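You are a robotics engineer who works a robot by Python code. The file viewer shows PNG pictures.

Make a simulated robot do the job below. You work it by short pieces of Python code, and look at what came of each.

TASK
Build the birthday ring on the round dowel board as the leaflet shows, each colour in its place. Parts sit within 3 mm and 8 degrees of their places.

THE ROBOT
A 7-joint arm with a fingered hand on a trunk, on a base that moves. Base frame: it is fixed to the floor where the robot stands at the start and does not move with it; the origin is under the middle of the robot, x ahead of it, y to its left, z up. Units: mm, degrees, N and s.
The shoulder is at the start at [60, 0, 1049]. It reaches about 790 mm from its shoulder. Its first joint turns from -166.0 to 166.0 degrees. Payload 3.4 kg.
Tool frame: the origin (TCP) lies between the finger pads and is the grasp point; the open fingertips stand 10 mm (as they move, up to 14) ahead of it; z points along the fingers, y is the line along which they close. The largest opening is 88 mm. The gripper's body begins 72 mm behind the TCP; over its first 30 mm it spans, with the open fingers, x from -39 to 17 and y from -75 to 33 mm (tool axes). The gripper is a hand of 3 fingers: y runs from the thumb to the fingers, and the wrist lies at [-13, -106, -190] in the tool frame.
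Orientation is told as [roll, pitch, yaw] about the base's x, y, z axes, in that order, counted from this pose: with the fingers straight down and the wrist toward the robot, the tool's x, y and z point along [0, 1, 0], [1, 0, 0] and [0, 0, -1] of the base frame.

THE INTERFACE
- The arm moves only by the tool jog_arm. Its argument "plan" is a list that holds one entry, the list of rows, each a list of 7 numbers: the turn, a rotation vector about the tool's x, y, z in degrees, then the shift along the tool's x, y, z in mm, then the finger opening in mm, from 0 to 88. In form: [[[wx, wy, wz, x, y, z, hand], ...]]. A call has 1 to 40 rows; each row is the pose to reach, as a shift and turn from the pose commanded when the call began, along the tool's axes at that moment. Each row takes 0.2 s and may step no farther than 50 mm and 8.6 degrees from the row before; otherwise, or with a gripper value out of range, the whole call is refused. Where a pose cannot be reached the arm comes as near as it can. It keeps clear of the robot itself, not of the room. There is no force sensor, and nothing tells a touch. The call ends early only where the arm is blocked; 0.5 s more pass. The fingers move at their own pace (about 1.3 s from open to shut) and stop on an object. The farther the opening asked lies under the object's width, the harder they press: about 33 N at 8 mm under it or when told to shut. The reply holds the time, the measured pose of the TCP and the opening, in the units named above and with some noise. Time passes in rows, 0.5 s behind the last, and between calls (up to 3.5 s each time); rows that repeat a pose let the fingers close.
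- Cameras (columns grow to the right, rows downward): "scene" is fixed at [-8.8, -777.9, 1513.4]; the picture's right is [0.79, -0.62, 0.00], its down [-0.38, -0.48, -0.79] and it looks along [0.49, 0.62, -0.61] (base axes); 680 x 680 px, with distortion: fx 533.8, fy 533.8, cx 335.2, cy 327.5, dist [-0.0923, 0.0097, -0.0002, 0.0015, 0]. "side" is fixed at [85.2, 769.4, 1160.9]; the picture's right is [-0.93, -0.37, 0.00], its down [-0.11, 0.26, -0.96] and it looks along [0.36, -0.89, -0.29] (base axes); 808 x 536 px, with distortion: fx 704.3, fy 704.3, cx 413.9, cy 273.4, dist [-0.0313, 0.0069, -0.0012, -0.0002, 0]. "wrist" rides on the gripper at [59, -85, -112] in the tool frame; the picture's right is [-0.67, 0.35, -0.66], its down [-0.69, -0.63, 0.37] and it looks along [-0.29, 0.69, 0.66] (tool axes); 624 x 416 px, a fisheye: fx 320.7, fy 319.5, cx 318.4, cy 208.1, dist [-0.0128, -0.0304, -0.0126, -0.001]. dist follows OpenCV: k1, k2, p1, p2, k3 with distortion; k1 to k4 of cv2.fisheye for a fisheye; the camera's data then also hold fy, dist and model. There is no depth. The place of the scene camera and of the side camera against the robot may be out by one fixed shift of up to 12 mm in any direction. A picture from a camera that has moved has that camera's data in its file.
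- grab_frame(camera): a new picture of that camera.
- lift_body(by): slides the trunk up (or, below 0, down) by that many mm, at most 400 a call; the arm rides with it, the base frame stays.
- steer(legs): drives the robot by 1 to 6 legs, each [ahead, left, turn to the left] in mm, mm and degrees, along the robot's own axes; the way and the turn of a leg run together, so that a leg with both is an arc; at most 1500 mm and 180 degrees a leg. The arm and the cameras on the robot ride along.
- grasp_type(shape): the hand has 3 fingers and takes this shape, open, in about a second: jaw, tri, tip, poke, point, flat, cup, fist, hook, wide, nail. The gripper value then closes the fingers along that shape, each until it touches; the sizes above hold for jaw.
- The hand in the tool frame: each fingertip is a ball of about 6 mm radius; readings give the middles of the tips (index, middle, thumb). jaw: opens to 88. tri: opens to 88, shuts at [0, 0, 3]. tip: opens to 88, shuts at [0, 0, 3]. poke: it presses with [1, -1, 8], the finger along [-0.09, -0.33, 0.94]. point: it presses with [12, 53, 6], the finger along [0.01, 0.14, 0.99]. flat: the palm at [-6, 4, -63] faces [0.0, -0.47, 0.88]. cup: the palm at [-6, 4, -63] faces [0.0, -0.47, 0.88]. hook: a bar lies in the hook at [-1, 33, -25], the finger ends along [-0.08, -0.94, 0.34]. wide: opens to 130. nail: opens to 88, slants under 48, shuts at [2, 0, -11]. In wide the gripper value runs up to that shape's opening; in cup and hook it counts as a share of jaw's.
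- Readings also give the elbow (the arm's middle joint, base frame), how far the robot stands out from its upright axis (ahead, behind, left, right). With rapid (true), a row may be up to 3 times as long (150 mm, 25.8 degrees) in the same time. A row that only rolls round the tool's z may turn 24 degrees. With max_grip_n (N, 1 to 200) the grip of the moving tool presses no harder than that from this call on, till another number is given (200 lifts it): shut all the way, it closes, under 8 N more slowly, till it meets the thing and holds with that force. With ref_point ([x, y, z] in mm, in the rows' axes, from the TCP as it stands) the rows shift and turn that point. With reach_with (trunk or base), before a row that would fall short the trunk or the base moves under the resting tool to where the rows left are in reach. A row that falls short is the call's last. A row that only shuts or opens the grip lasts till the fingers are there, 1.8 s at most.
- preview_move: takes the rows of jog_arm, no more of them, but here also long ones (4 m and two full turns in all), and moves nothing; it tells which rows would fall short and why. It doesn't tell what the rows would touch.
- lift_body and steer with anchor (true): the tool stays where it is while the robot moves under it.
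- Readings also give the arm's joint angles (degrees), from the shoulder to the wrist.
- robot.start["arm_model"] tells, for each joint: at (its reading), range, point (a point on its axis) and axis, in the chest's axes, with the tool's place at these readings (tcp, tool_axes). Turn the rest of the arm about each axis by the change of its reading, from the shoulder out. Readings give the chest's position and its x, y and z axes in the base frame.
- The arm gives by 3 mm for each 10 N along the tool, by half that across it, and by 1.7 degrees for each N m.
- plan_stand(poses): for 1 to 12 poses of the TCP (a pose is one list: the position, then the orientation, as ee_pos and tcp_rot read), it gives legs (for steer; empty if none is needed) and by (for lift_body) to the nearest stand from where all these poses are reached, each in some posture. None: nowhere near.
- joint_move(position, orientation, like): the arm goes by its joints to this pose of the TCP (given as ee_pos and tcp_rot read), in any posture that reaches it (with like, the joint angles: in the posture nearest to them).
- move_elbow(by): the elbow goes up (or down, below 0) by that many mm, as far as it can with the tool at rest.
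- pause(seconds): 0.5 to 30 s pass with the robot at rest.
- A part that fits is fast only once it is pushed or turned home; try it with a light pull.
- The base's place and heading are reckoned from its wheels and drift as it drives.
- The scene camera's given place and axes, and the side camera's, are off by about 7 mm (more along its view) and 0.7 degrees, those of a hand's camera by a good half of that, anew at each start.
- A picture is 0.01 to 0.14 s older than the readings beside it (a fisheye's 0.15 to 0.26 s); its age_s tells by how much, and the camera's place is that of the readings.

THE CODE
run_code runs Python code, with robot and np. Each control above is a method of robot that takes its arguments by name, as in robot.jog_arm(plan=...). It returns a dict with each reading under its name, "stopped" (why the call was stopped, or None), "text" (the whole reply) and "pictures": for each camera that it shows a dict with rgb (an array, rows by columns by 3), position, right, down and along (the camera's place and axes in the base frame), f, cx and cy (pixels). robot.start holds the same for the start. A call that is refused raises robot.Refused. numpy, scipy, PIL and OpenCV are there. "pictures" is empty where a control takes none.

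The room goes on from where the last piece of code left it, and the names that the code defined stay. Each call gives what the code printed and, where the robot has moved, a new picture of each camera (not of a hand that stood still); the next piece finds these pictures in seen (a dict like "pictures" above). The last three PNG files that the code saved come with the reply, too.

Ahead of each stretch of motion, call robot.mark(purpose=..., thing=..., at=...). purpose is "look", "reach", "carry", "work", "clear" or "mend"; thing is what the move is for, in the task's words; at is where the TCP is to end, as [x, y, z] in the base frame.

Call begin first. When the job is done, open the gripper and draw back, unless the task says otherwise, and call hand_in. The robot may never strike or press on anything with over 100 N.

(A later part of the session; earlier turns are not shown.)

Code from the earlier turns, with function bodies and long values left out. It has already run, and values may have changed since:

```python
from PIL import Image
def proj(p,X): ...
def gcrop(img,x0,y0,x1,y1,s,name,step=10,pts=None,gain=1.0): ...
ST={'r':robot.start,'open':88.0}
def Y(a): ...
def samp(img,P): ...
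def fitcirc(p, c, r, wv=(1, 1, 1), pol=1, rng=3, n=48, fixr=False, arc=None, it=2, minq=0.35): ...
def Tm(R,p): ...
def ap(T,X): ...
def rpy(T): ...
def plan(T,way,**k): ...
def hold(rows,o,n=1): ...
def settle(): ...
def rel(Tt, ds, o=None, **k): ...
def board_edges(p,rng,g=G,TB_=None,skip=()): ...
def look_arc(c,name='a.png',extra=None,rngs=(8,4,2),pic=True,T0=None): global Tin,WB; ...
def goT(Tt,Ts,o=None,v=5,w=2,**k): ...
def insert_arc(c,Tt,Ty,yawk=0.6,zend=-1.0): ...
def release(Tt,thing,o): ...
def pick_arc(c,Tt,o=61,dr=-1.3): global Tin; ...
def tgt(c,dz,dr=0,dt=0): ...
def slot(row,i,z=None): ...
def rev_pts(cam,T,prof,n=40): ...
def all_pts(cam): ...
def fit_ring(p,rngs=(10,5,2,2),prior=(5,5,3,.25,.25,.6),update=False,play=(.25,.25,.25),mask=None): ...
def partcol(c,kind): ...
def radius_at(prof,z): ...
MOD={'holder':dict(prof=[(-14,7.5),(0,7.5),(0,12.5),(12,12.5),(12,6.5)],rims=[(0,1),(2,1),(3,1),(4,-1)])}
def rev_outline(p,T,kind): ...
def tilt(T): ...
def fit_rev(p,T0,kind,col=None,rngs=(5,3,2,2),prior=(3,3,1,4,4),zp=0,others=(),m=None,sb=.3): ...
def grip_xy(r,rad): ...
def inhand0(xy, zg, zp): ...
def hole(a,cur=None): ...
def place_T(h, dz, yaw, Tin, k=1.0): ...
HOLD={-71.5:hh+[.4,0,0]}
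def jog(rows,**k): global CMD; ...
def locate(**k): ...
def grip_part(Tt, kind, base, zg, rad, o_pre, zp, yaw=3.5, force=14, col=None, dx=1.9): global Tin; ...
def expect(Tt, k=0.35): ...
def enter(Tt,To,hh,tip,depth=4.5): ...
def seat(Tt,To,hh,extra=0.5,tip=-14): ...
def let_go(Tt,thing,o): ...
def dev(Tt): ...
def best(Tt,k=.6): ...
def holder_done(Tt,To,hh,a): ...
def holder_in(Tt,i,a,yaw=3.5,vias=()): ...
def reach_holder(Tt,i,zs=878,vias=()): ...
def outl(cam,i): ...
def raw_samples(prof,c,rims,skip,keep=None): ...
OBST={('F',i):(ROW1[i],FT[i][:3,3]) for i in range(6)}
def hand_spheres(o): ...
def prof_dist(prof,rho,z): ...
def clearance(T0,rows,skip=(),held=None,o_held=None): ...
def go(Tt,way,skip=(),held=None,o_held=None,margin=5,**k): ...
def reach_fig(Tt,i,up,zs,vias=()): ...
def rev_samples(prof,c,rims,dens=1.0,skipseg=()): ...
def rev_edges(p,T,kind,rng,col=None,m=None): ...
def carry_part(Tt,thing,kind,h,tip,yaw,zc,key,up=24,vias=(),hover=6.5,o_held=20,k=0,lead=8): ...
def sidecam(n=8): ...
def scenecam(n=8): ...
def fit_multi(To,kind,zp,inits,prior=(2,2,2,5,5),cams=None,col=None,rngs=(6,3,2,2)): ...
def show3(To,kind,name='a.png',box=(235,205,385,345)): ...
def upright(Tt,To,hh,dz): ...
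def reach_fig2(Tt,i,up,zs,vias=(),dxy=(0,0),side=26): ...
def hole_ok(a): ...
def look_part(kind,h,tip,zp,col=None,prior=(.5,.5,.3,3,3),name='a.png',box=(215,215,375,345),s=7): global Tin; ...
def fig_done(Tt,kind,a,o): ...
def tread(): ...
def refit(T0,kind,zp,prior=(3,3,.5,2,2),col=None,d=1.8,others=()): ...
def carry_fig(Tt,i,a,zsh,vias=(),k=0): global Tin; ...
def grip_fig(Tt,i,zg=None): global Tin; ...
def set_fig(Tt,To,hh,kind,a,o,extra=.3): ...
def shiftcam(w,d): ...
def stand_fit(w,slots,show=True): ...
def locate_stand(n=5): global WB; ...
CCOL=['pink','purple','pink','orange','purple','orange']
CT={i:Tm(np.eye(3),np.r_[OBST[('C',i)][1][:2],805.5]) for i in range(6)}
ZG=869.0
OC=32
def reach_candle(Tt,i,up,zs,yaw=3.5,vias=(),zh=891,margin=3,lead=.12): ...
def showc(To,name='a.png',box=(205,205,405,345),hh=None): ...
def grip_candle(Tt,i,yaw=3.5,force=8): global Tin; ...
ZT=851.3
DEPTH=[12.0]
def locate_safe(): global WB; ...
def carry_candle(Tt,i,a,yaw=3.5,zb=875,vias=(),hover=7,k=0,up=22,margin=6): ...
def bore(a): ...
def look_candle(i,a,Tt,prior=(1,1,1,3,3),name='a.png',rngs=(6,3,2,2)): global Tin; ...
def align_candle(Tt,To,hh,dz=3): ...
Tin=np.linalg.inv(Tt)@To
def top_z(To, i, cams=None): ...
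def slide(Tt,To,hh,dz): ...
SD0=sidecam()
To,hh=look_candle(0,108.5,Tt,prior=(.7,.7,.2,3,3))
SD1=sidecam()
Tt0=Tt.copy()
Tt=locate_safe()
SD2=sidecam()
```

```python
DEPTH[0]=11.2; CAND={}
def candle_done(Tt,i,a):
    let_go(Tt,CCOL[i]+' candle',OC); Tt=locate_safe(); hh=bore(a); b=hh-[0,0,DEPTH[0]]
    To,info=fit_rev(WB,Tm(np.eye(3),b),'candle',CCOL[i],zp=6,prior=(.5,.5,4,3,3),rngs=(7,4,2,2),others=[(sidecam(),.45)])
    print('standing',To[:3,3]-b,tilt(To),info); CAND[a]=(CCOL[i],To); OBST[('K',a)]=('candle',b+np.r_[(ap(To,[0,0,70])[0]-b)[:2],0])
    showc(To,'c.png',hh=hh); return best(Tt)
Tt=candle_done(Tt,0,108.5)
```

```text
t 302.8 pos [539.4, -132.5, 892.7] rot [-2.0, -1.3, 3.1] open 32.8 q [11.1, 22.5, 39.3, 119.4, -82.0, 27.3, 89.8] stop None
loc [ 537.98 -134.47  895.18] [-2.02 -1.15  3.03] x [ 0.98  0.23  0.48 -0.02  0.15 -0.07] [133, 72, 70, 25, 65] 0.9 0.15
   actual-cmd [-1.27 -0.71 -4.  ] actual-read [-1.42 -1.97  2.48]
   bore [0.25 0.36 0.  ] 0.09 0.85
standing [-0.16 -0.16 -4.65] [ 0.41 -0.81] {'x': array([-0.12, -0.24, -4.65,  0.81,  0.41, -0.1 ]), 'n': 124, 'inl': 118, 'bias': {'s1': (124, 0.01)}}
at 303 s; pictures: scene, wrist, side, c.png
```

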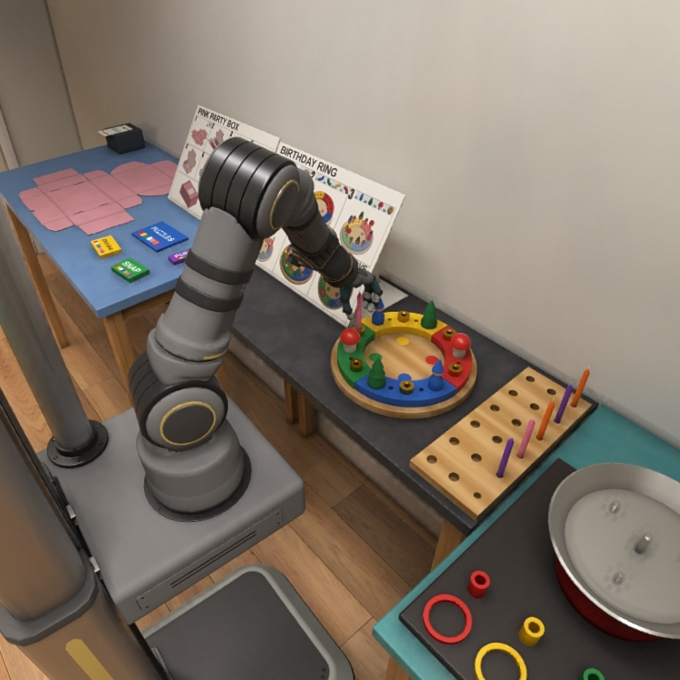

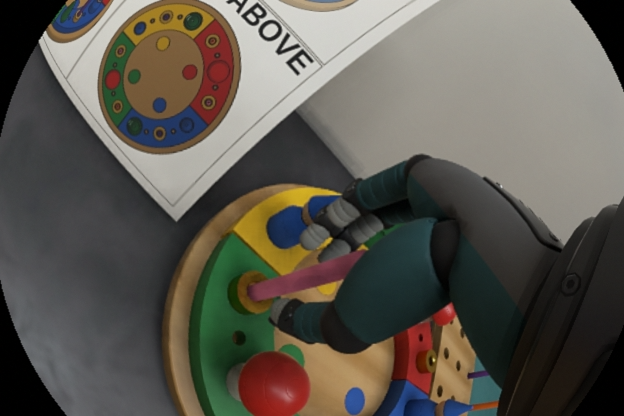

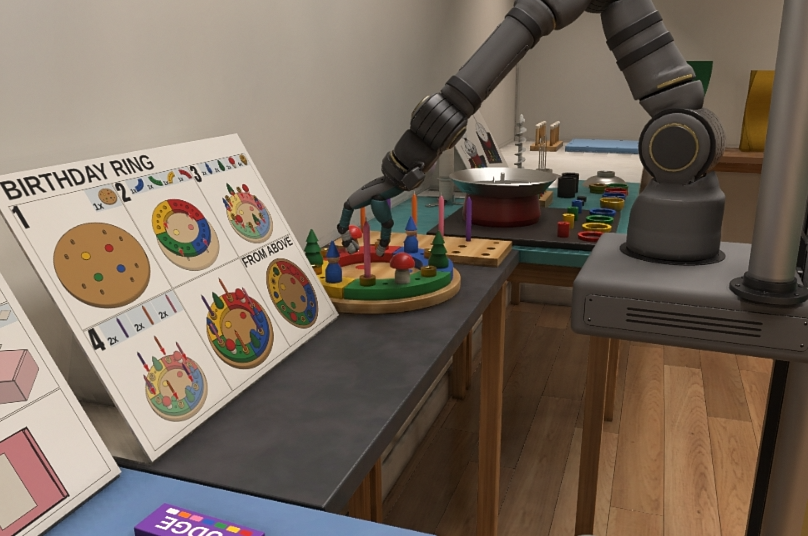

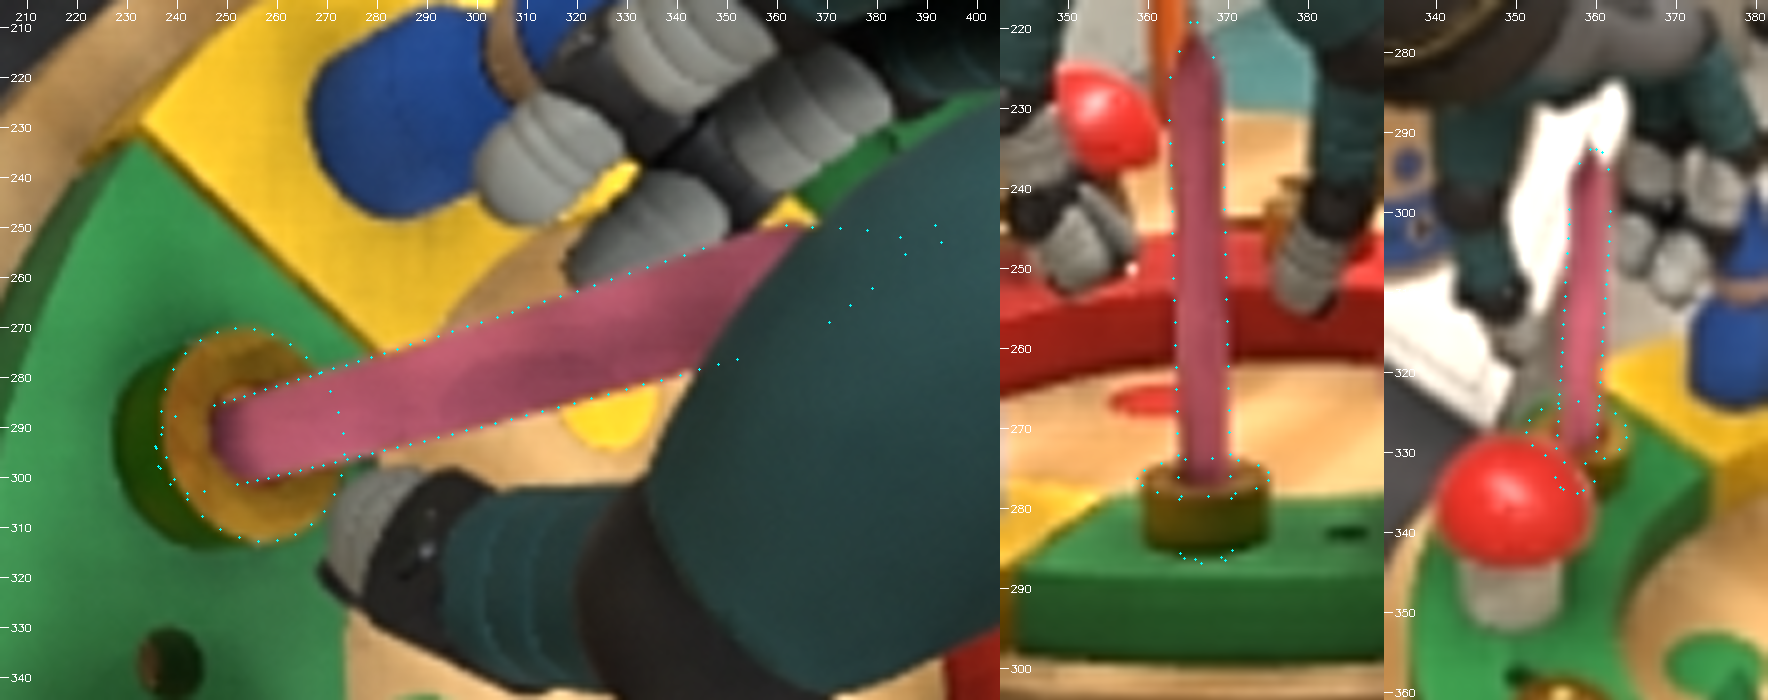

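```python
MOD['candle']={'prof':[(0,4.2),(1,4.9),(89.6,4.9),(98.6,1.8),(98.6,.7),(104.6,.7)],'rims':[(0,1),(1,1)]}
for i in range(1,6):
    CT[i]=Tm(np.eye(3),np.r_[CT[i][:2,3],807.9]); OBST[('C',i)]=('candle',CT[i][:3,3].copy())
print(proj(sidecam(),np.array([[537.4,-135.9,840.1+98.6]])))
Tt=reach_candle(Tt,4,22,924,vias=[(640,-420,924)])
```

```text
[[365.67 219.46]]
   clear [(8.7, ('K', 108.5)), (9.6, ('C', 4)), (17.1, ('C', 5))] 14
t 306.5 pos [677.1, -513.2, 888.6] rot [0.2, -0.5, 3.7] open 31.7 q [59.0, 65.5, 59.0, 66.8, -46.7, 37.6, -11.4] stop None
   stand fit [-0.17 -0.49 -1.43] 8 0.31057568667737456
loc(stand) [ 674.53 -515.79  889.27] [ 0.2 -0.5  3.7] actual-cmd [-2.   -1.04 -3.94]
{'x': array([-0.6 , -0.04, -0.04, -0.03, -0.17,  0.12]), 'n': 135, 'inl': 129, 'bias': {'s1': (121, -0.03), 's2': (14, -0.04)}}
at 307 s; pictures: scene, wrist, side, a.png
```

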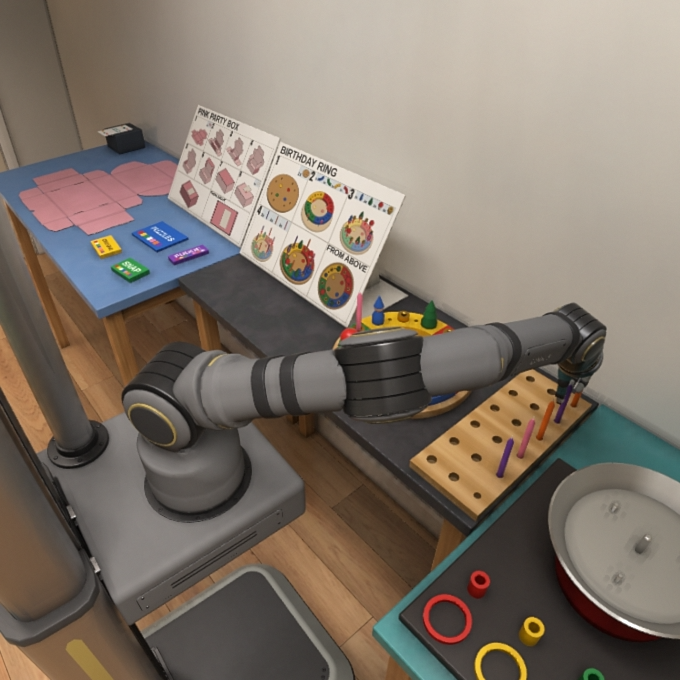

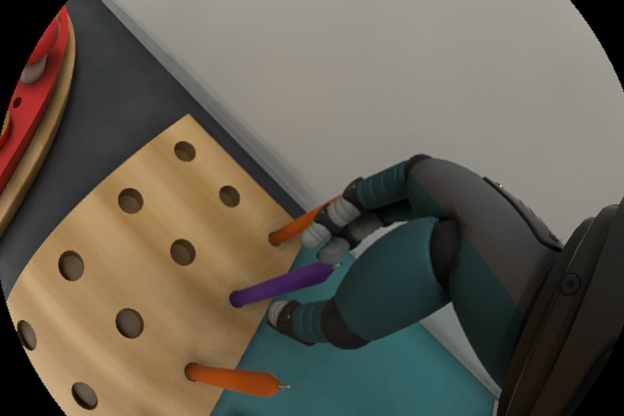

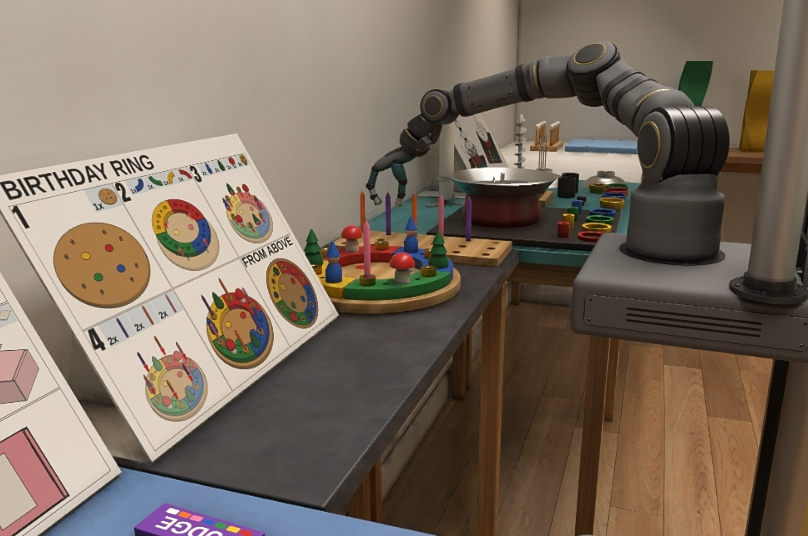

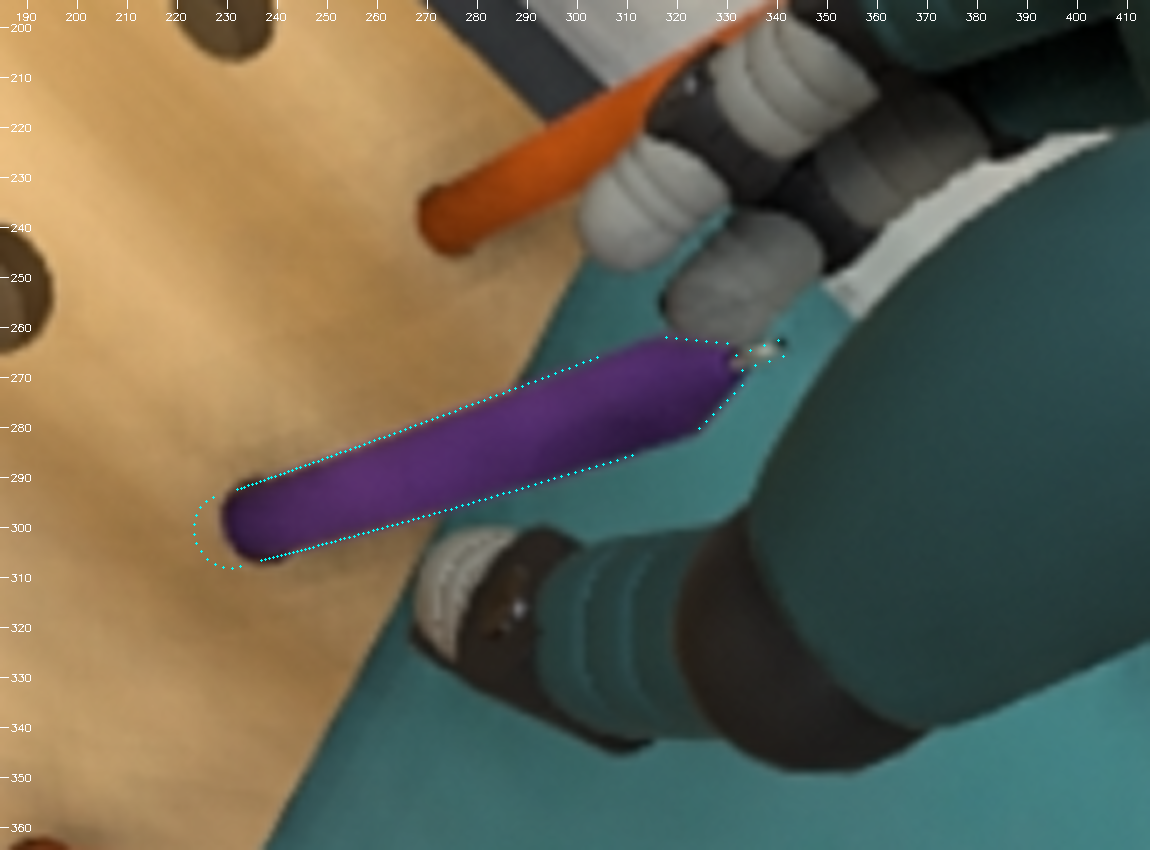

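```python
def grip_candle(Tt,i,yaw=3.5,force=8):
    global Tin
    Rg=Y(yaw); b=ap(CT[i],[0,0,58])[0]; g=np.r_[(b+2.4*Rg[:,0]+.1*Rg[:,1])[:2],ZG]; T0=best(Tt,.5)
    rows=plan(T0,[(g+[0,0,10],Rg,OC-6,11),(g,Rg,OC-10,7)]); c=clearance(T0,rows,skip=[('C',i)]); print('   clear',c); assert c[0][0]>3
    r=jog(hold(rows,0),max_grip_n=force); Tt=locate_stand(); dev(Tt)
    To,info=fit_rev(WB,CT[i],'candle',CCOL[i],zp=5,prior=(.6,.6,.2,2,2),rngs=(6,3,2,2),others=[(sidecam(),.6)]); Tin=np.linalg.inv(Tt)@To
    print('grip',r['fingertips'],info,'in hand',ap(Tin,[0,0,60])[0],'tilt',tilt(To))
    showc(To); return Tt
Tt=grip_candle(Tt,4)
```

```text
clear [(13.8, ('C', 5)), (16.9, ('C', 3)), (62.4, ('C', 2))]
t 309.7 pos [676.6, -512.2, 867.8] rot [0.3, 0.3, 3.2] open 4.0 q [58.2, 66.5, 56.9, 67.6, -47.4, 35.6, -10.1] stop None
   stand fit [-1.13  0.37 -0.79] 7 0.32800872198462877
loc(stand) [ 673.07 -514.03  869.01] [0.3 0.3 3.2] actual-cmd [-2.59 -0.22 -3.83]
grip [[4.9, 4.2, 2.1], [-10.5, 7.7, 3.6], [0.1, -7.4, 2.5]] {'x': array([-0.31, -0.55, -0.01,  1.92,  0.29,  0.09]), 'n': 71, 'inl': 60, 'bias': {'s1': (71, 0.01)}} in hand [-5.32  0.49  1.16] tilt [ 0.11 -1.88]
at 310 s; pictures: scene, wrist, side, a.png
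```

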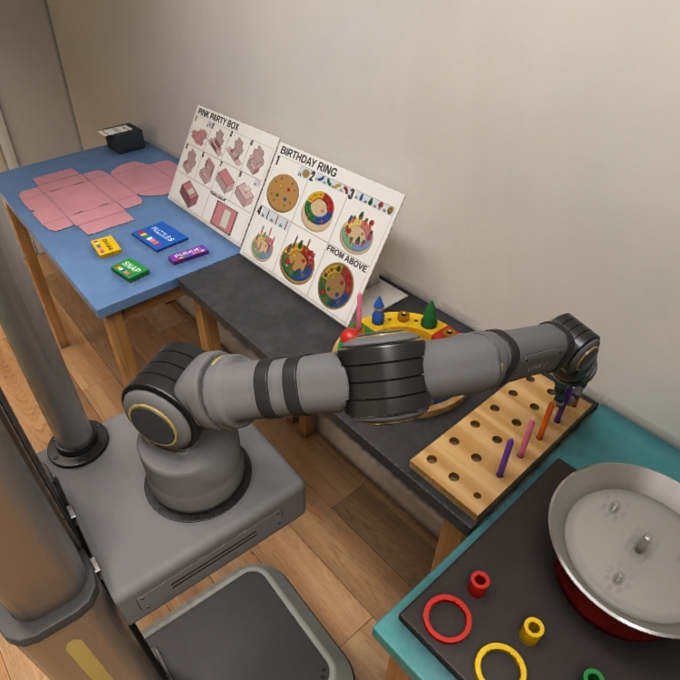

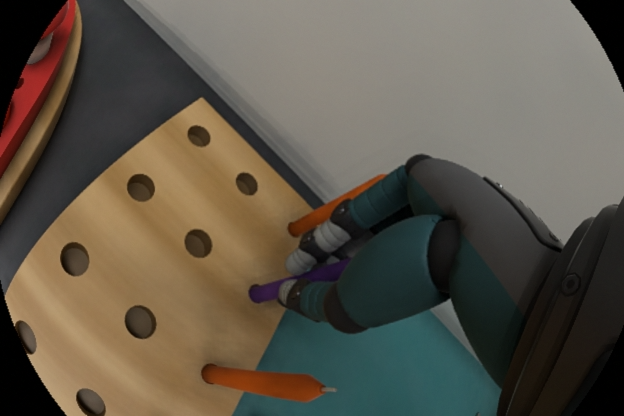

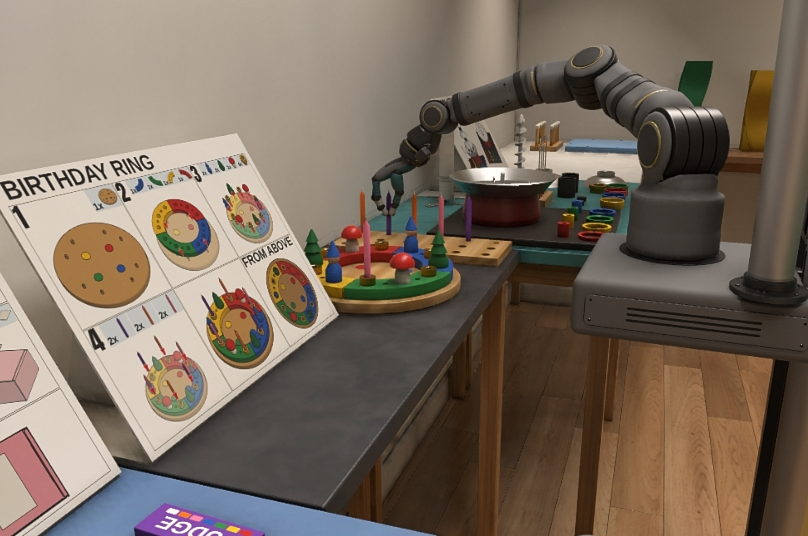

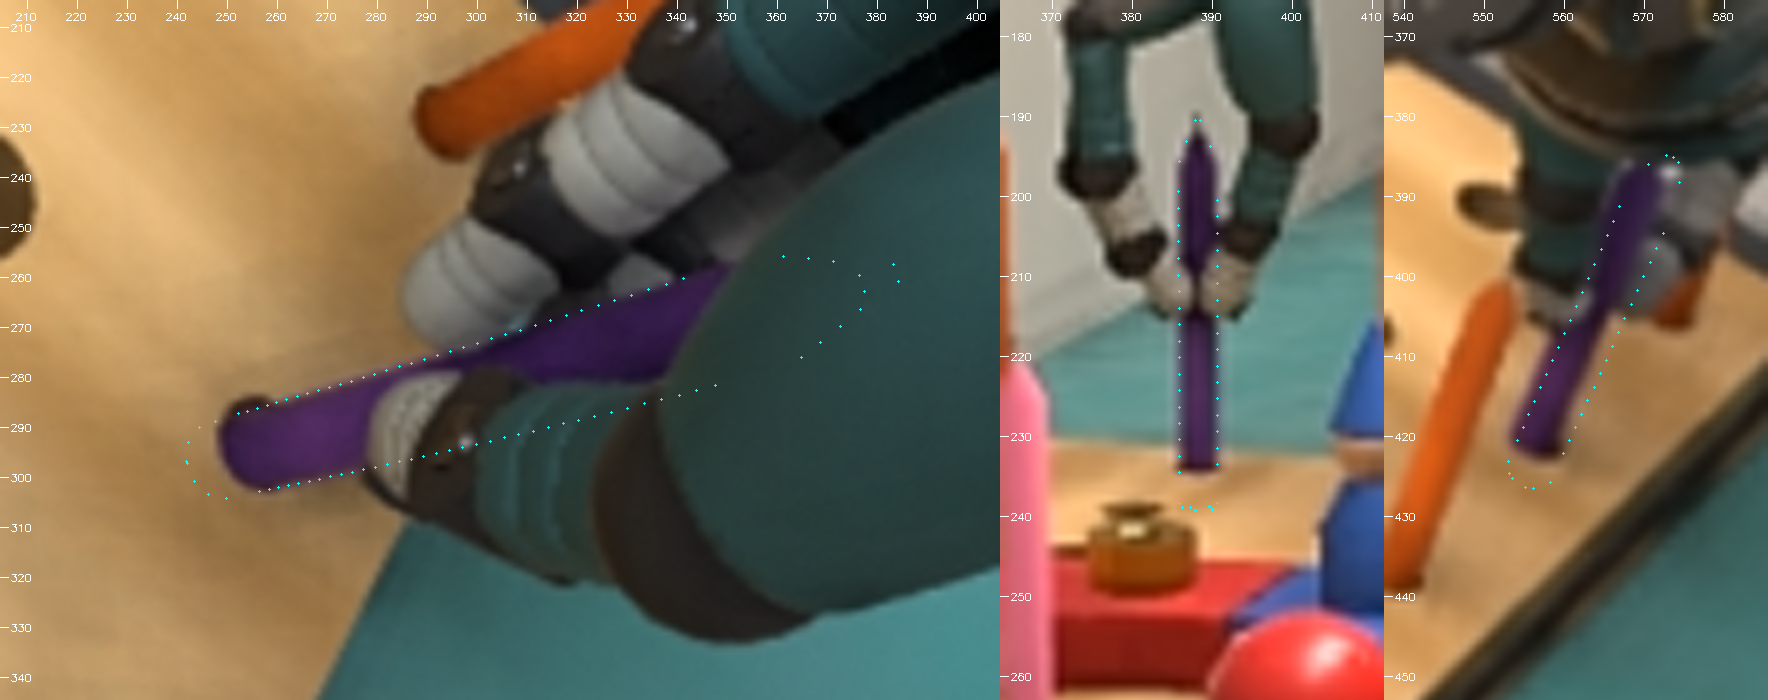

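```python
Tt=carry_candle(Tt,4,48.5,zb=885,vias=[(650,-330,898),(640,-270,897),(634,-205,878)],hover=7,k=.6)
To,hh=look_candle(4,48.5,Tt,prior=(1.2,1.2,1,4,4),rngs=(8,4,2,2))
```

```text
clear [(10.5, ('P', -41.5)), (17.4, ('C', 5)), (19.3, ('P', 18.5))] 16
t 314.1 pos [640.6, -148.7, 918.9] rot [-1.0, 0.1, 3.7] open 3.2 q [16.9, 39.1, 44.1, 92.8, -66.7, 34.4, 58.4] stop None
loc [ 639.79 -152.17  919.43] [-1.    0.53  3.7 ] x [ 0.69 -0.27 -0.67 -0.03  0.43  0.  ] [128, 134, 66, 0, 25] 0.93 0.12
   actual-cmd [-1.15 -0.24 -2.31] actual-read [-1.71 -2.47  1.33]
   bore not seen (array([ 639.06, -154.96,  851.3 ]), 12.5, 0.15047846498836284, 0.2708333333333333)
{'x': array([-0.52,  1.77, -0.41,  2.77,  3.01, -0.04]), 'n': 78, 'inl': 73, 'bias': {'r0': (2, 0.17), 'r1': (7, -0.05), 's1': (69, 0.03)}} 
end-bore [-3.7   4.69  6.85] tilt [ 3.28 -3.34] in hand [-3.51  0.09  1.54] [[5.3, 3.2, 2.4], [-8.3, 8.2, 3.8], [0.3, -5.3, 2.4]]
at 315 s; pictures: scene, wrist, side, a.png
```

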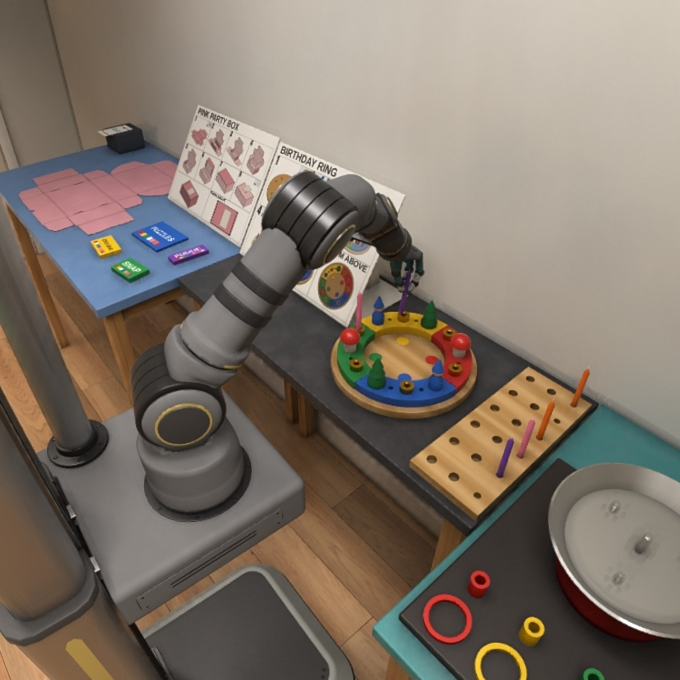

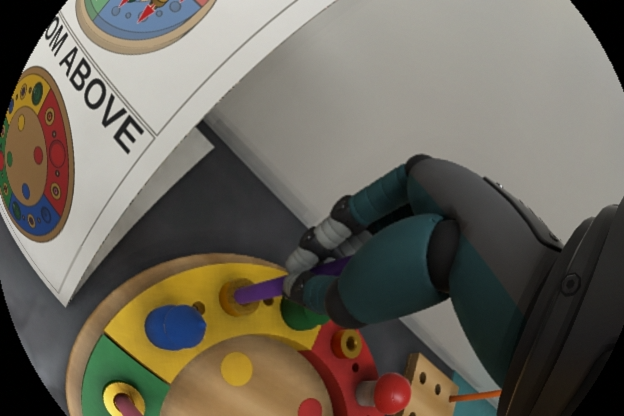

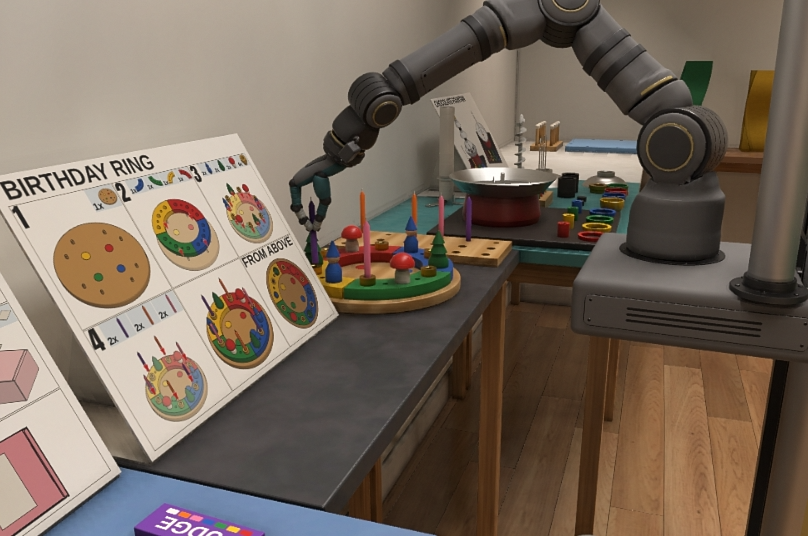

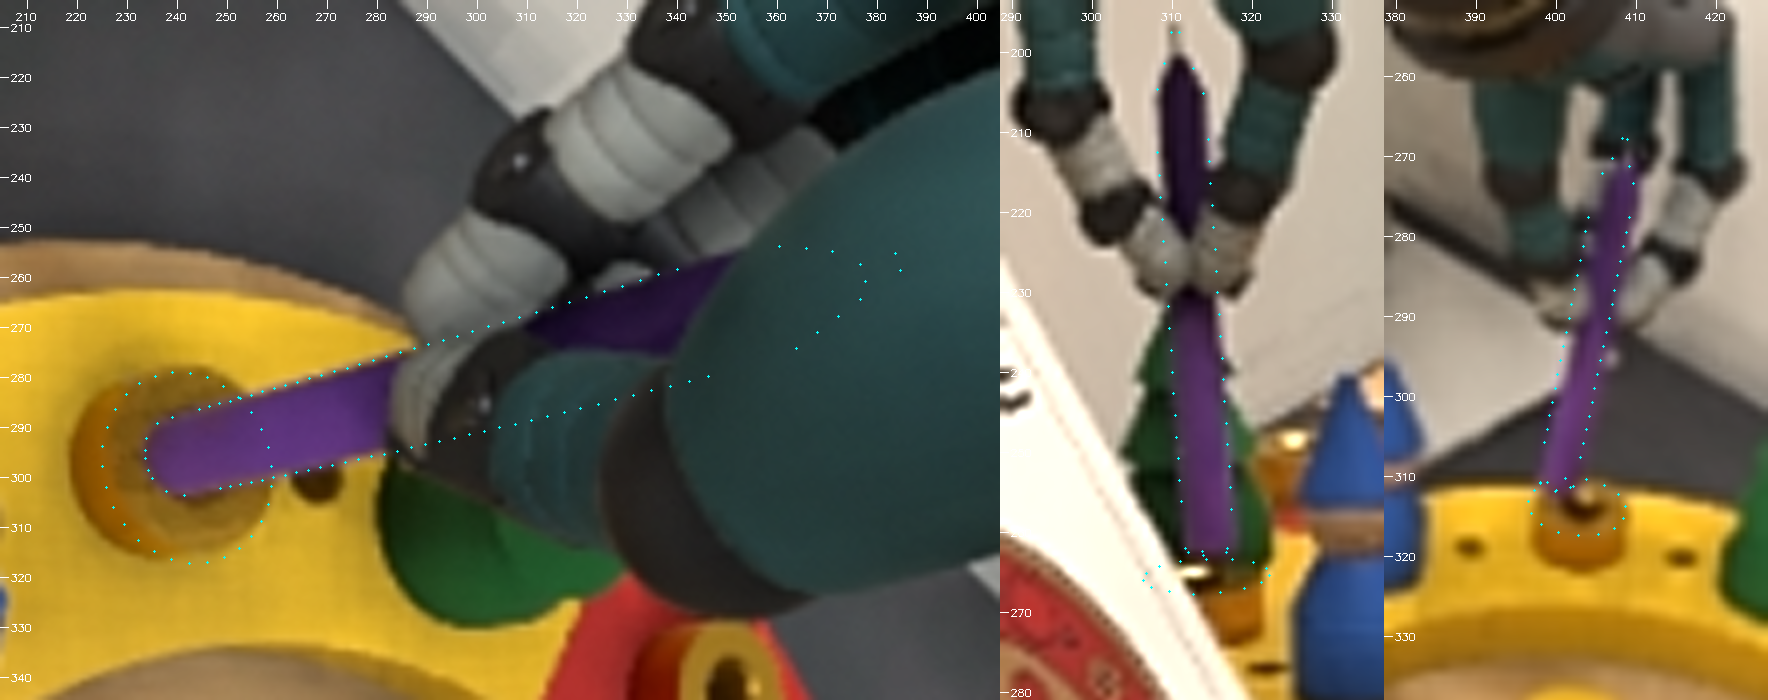

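```python
def bore(a):
    h=np.r_[HOLD[a][:2],ZT]; c=WB['position']; ac=np.degrees(np.arctan2(c[1]-h[1],c[0]-h[0]))
    F=[fitcirc(WB,h,12.5,wv=w,pol=-1,fixr=True) for w in((1,0,0),(1,.3,-1))]
    f=max([x for x in F if x is not None],key=lambda x:x[3],default=None)
    if a==48.5:
        f=fitcirc(WB,h-[0,0,12.5],12.5,wv=(0,1,0),pol=1,fixr=True,arc=(ac-85,ac+85),rng=2.5)
        if f is not None: f=(f[0]+[0,0,12.5],)+f[1:]
    if f is None or f[3]<.4 or np.linalg.norm(f[0]-h)>2.5: print('   bore not seen',f); return h
    print('   bore',f[0]-h,round(f[2],2),round(f[3],2)); return f[0]
hh=bore(48.5)
SD,SN=sidecam(),scenecam()
for oth in ([(SD,.4)],[(SN,.4)],[(SD,.4),(SN,.4)]):
    T,info=fit_rev(WB,To,'candle','purple',zp=60,prior=(2,2,1.5,4,4),rngs=(3,2,2),others=oth)
    print(len(oth),info['x'],info['inl'],'end-bore',T[:3,3]-hh,'tilt',tilt(T),'in hand',ap(np.linalg.inv(Tt)@T,[0,0,60])[0])
showc(T,hh=hh)
```

```text
bore [1.8  0.01 0.  ] 0.1 1.0
1 [-0.25  0.18 -0.12 -0.2  -0.29 -0.04] 74 end-bore [-5.45  4.64  6.7 ] tilt [ 2.99 -3.14] in hand [-3.32 -0.15  1.66]
1 [ 1.35 -0.89 -1.12  0.47  0.8  -0.09] 74 end-bore [-4.98  4.27  5.81] tilt [ 4.07 -3.81] in hand [-4.47  1.38  2.67]
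2 [ 0.99 -0.76 -0.74  0.38  0.51 -0.14] 74 end-bore [-5.04  4.31  6.16] tilt [ 3.79 -3.73] in hand [-4.33  1.03  2.29]
at 315 s; pictures: a.png
```

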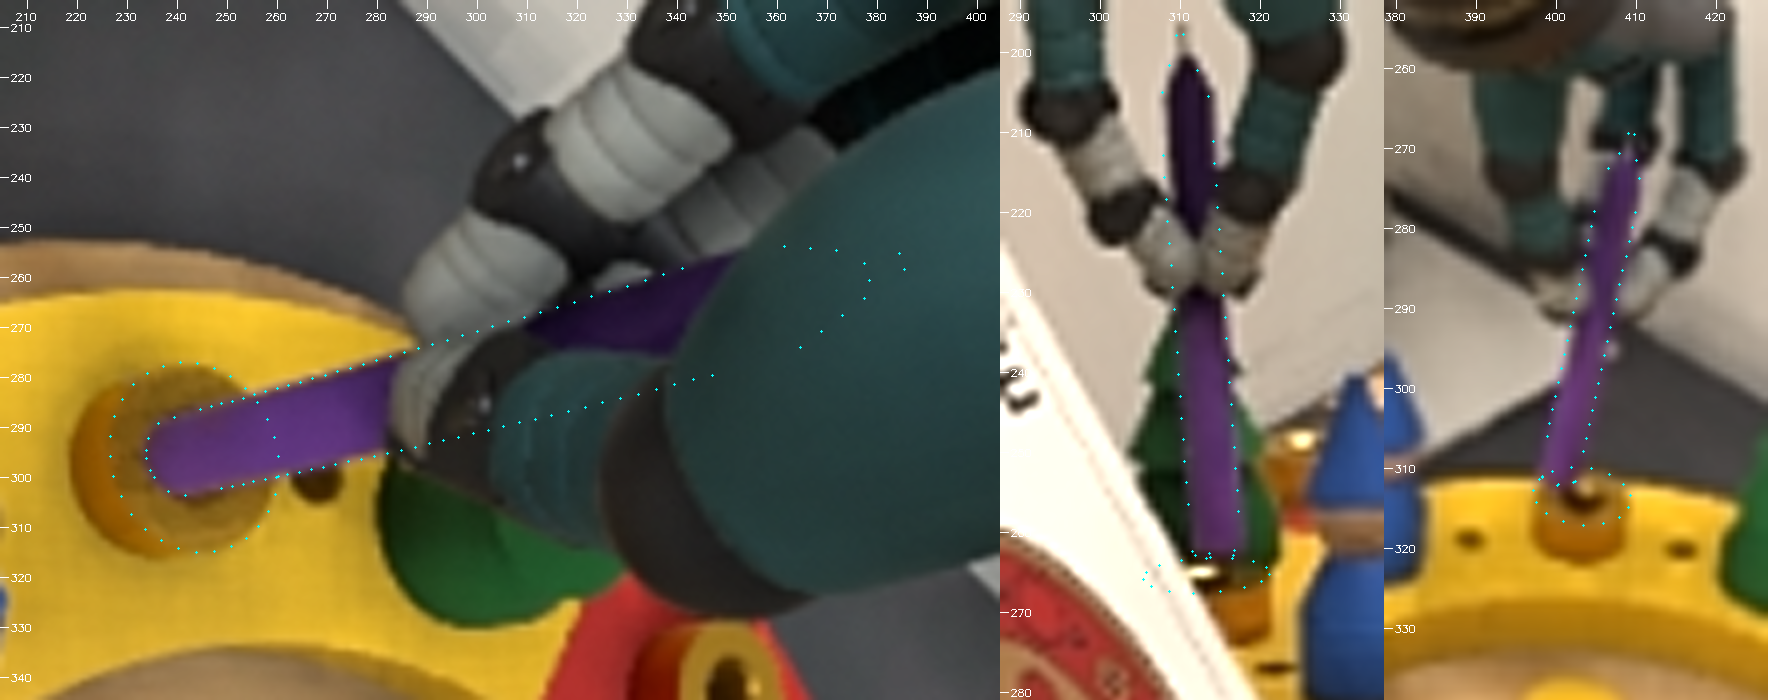

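```python
To=T; Tin=np.linalg.inv(Tt)@To
Tt=align_candle(Tt,To,hh,3)
def look_candle(i,a,Tt,prior=(1,1,1,3,3),name='a.png',rngs=(6,3,2,2)):
    global Tin
    hh=bore(a); To,info=fit_rev(WB,Tt@Tin,'candle',CCOL[i],zp=60,prior=prior,rngs=rngs,others=[(sidecam(),.5),(scenecam(),.6)]); Tin=np.linalg.inv(Tt)@To
    print(info,'\nend-bore',To[:3,3]-hh,'tilt',tilt(To),'in hand',ap(Tin,[0,0,60])[0],ST['r']['fingertips'])
    if name: showc(To,name,hh=hh)
    return To,hh
To,hh=look_candle(4,48.5,Tt,prior=(1,1,.5,3,3))
```

```text
t 315.5 pos [642.0, -150.7, 915.4] rot [-5.1, -3.5, 3.7] open 3.1 q [12.1, 37.0, 39.0, 95.4, -75.2, 33.2, 67.3] stop None
loc [ 640.72 -152.54  916.85] [-4.97 -3.31  3.87] x [ 1.12  0.56 -0.35  0.12  0.2   0.18] [125, 138, 75, 0, 20] 0.89 0.12
   actual-cmd [-1.43 -0.34 -2.06] actual-read [-1.28 -1.64  1.65]
   bore [ 1.78 -0.16  0.  ] 0.1 1.0
{'x': array([-0.  ,  0.05, -0.25,  0.06,  0.1 , -0.09]), 'n': 74, 'inl': 70, 'bias': {'r0': (4, 0.19), 'r1': (13, 0.09), 's1': (57, 0.0)}} 
end-bore [0.23 0.23 3.46] tilt [-0.19 -0.08] in hand [-4.25  1.02  2.53] [[5.3, 3.2, 2.4], [-8.3, 8.2, 3.8], [0.3, -5.3, 2.4]]
at 316 s; pictures: scene, wrist, side, a.png
```

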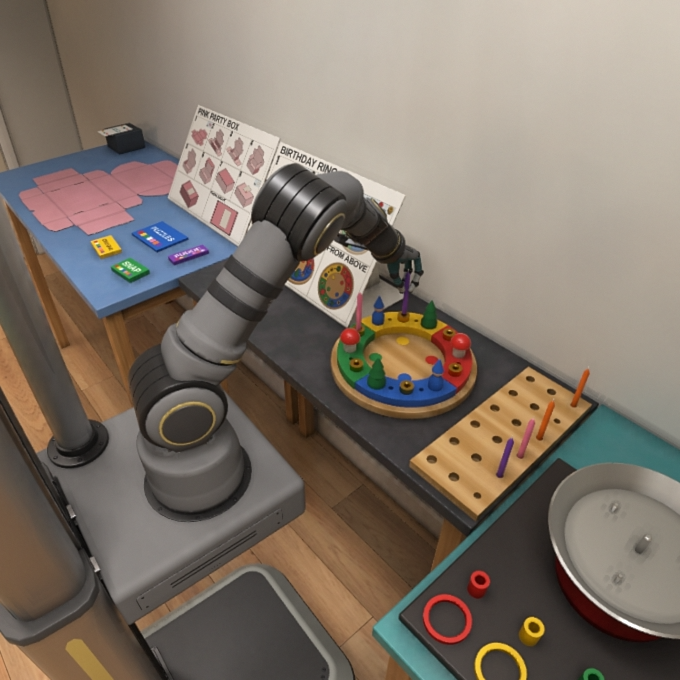

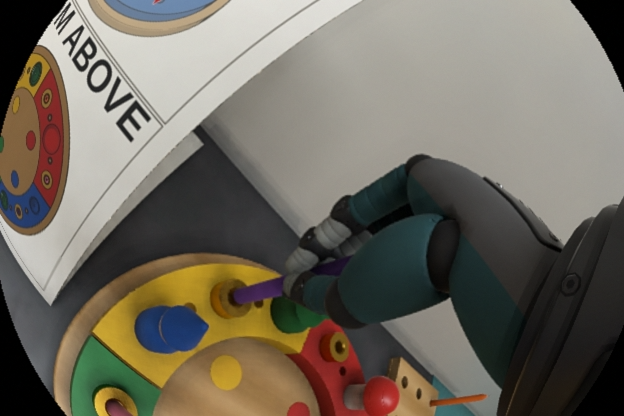

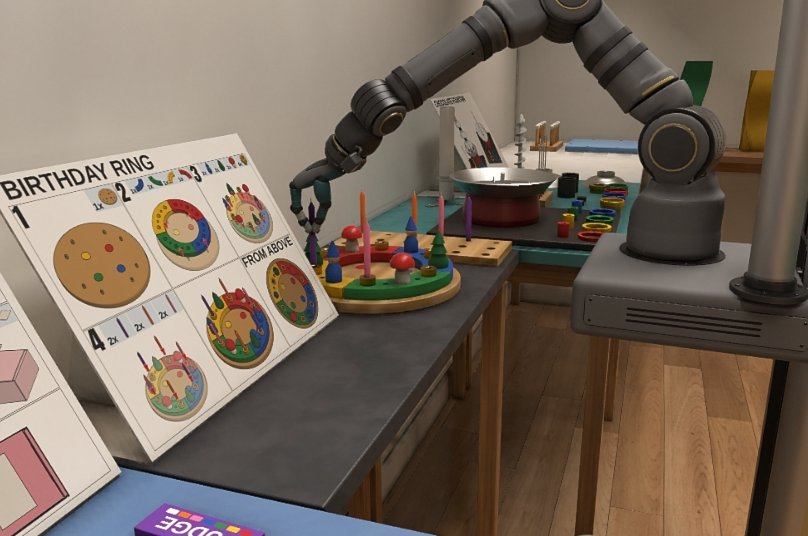

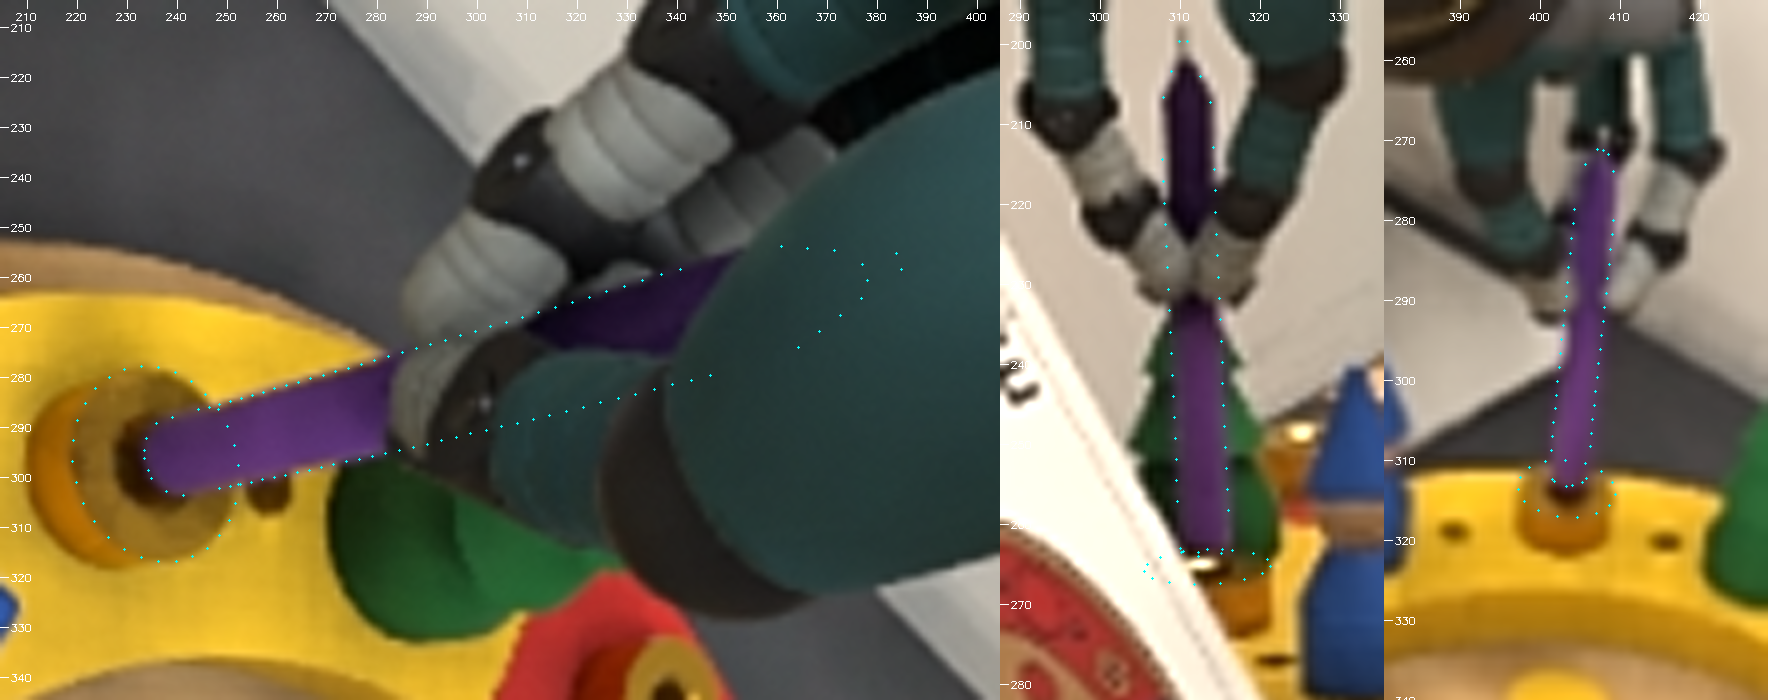

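```python
def insert_candle(Tt,To,hh,i,a):
    e=To[:3,3]-hh+expect(Tt); d=-e*[1,1,0]; z=-e[2]-5.5
    rel(Tt,[d*.85+[0,0,min(0,2.5-e[2])],d+[0,0,min(0,.8-e[2])],d+[0,0,-e[2]-2.3],d+[0,0,z]]); settle()
    Tt=locate_safe(); dev(Tt); t0=tilt(To)
    To,hh=look_candle(i,a,Tt,prior=(.7,.7,.6,3,3),name='a.png'); e=To[:3,3]-hh
    ok=e[2]<-3 and np.hypot(*(ap(To,[0,0,-e[2]])[0]-hh)[:2])<1.5 and np.hypot(*tilt(To))<3.5
    return Tt,To,hh,ok
Tt,To,hh,ok=insert_candle(Tt,To,hh,4,48.5); print(ok)
```

```text
t 317.1 pos [642.4, -149.7, 906.4] rot [-5.0, -3.4, 3.9] open 3.1 q [11.2, 37.7, 37.7, 95.9, -77.1, 32.3, 69.5] stop None
loc [ 640.26 -152.63  906.73] [-5.  -3.2  3.9] x [ 0.26 -0.73 -1.67  0.09  0.1   0.  ] [121, 133, 67, 0, 18] 0.9 0.12
   actual-cmd [-1.72 -0.14 -3.64] actual-read [-2.14 -2.93  0.33]
   bore [ 1.79 -0.05  0.  ] 0.09 1.0
{'x': array([ 0.05, -0.01,  0.12, -0.16, -0.29, -0.1 ]), 'n': 56, 'inl': 55, 'bias': {'s1': (56, 0.03)}} 
end-bore [-0.   -0.21 -6.54] tilt [-0.38  0.13] in hand [-4.27  1.08  2.42] [[5.3, 3.2, 2.4], [-8.3, 8.2, 3.8], [0.3, -5.3, 2.4]]
True
at 318 s; pictures: scene, wrist, side, a.png
```

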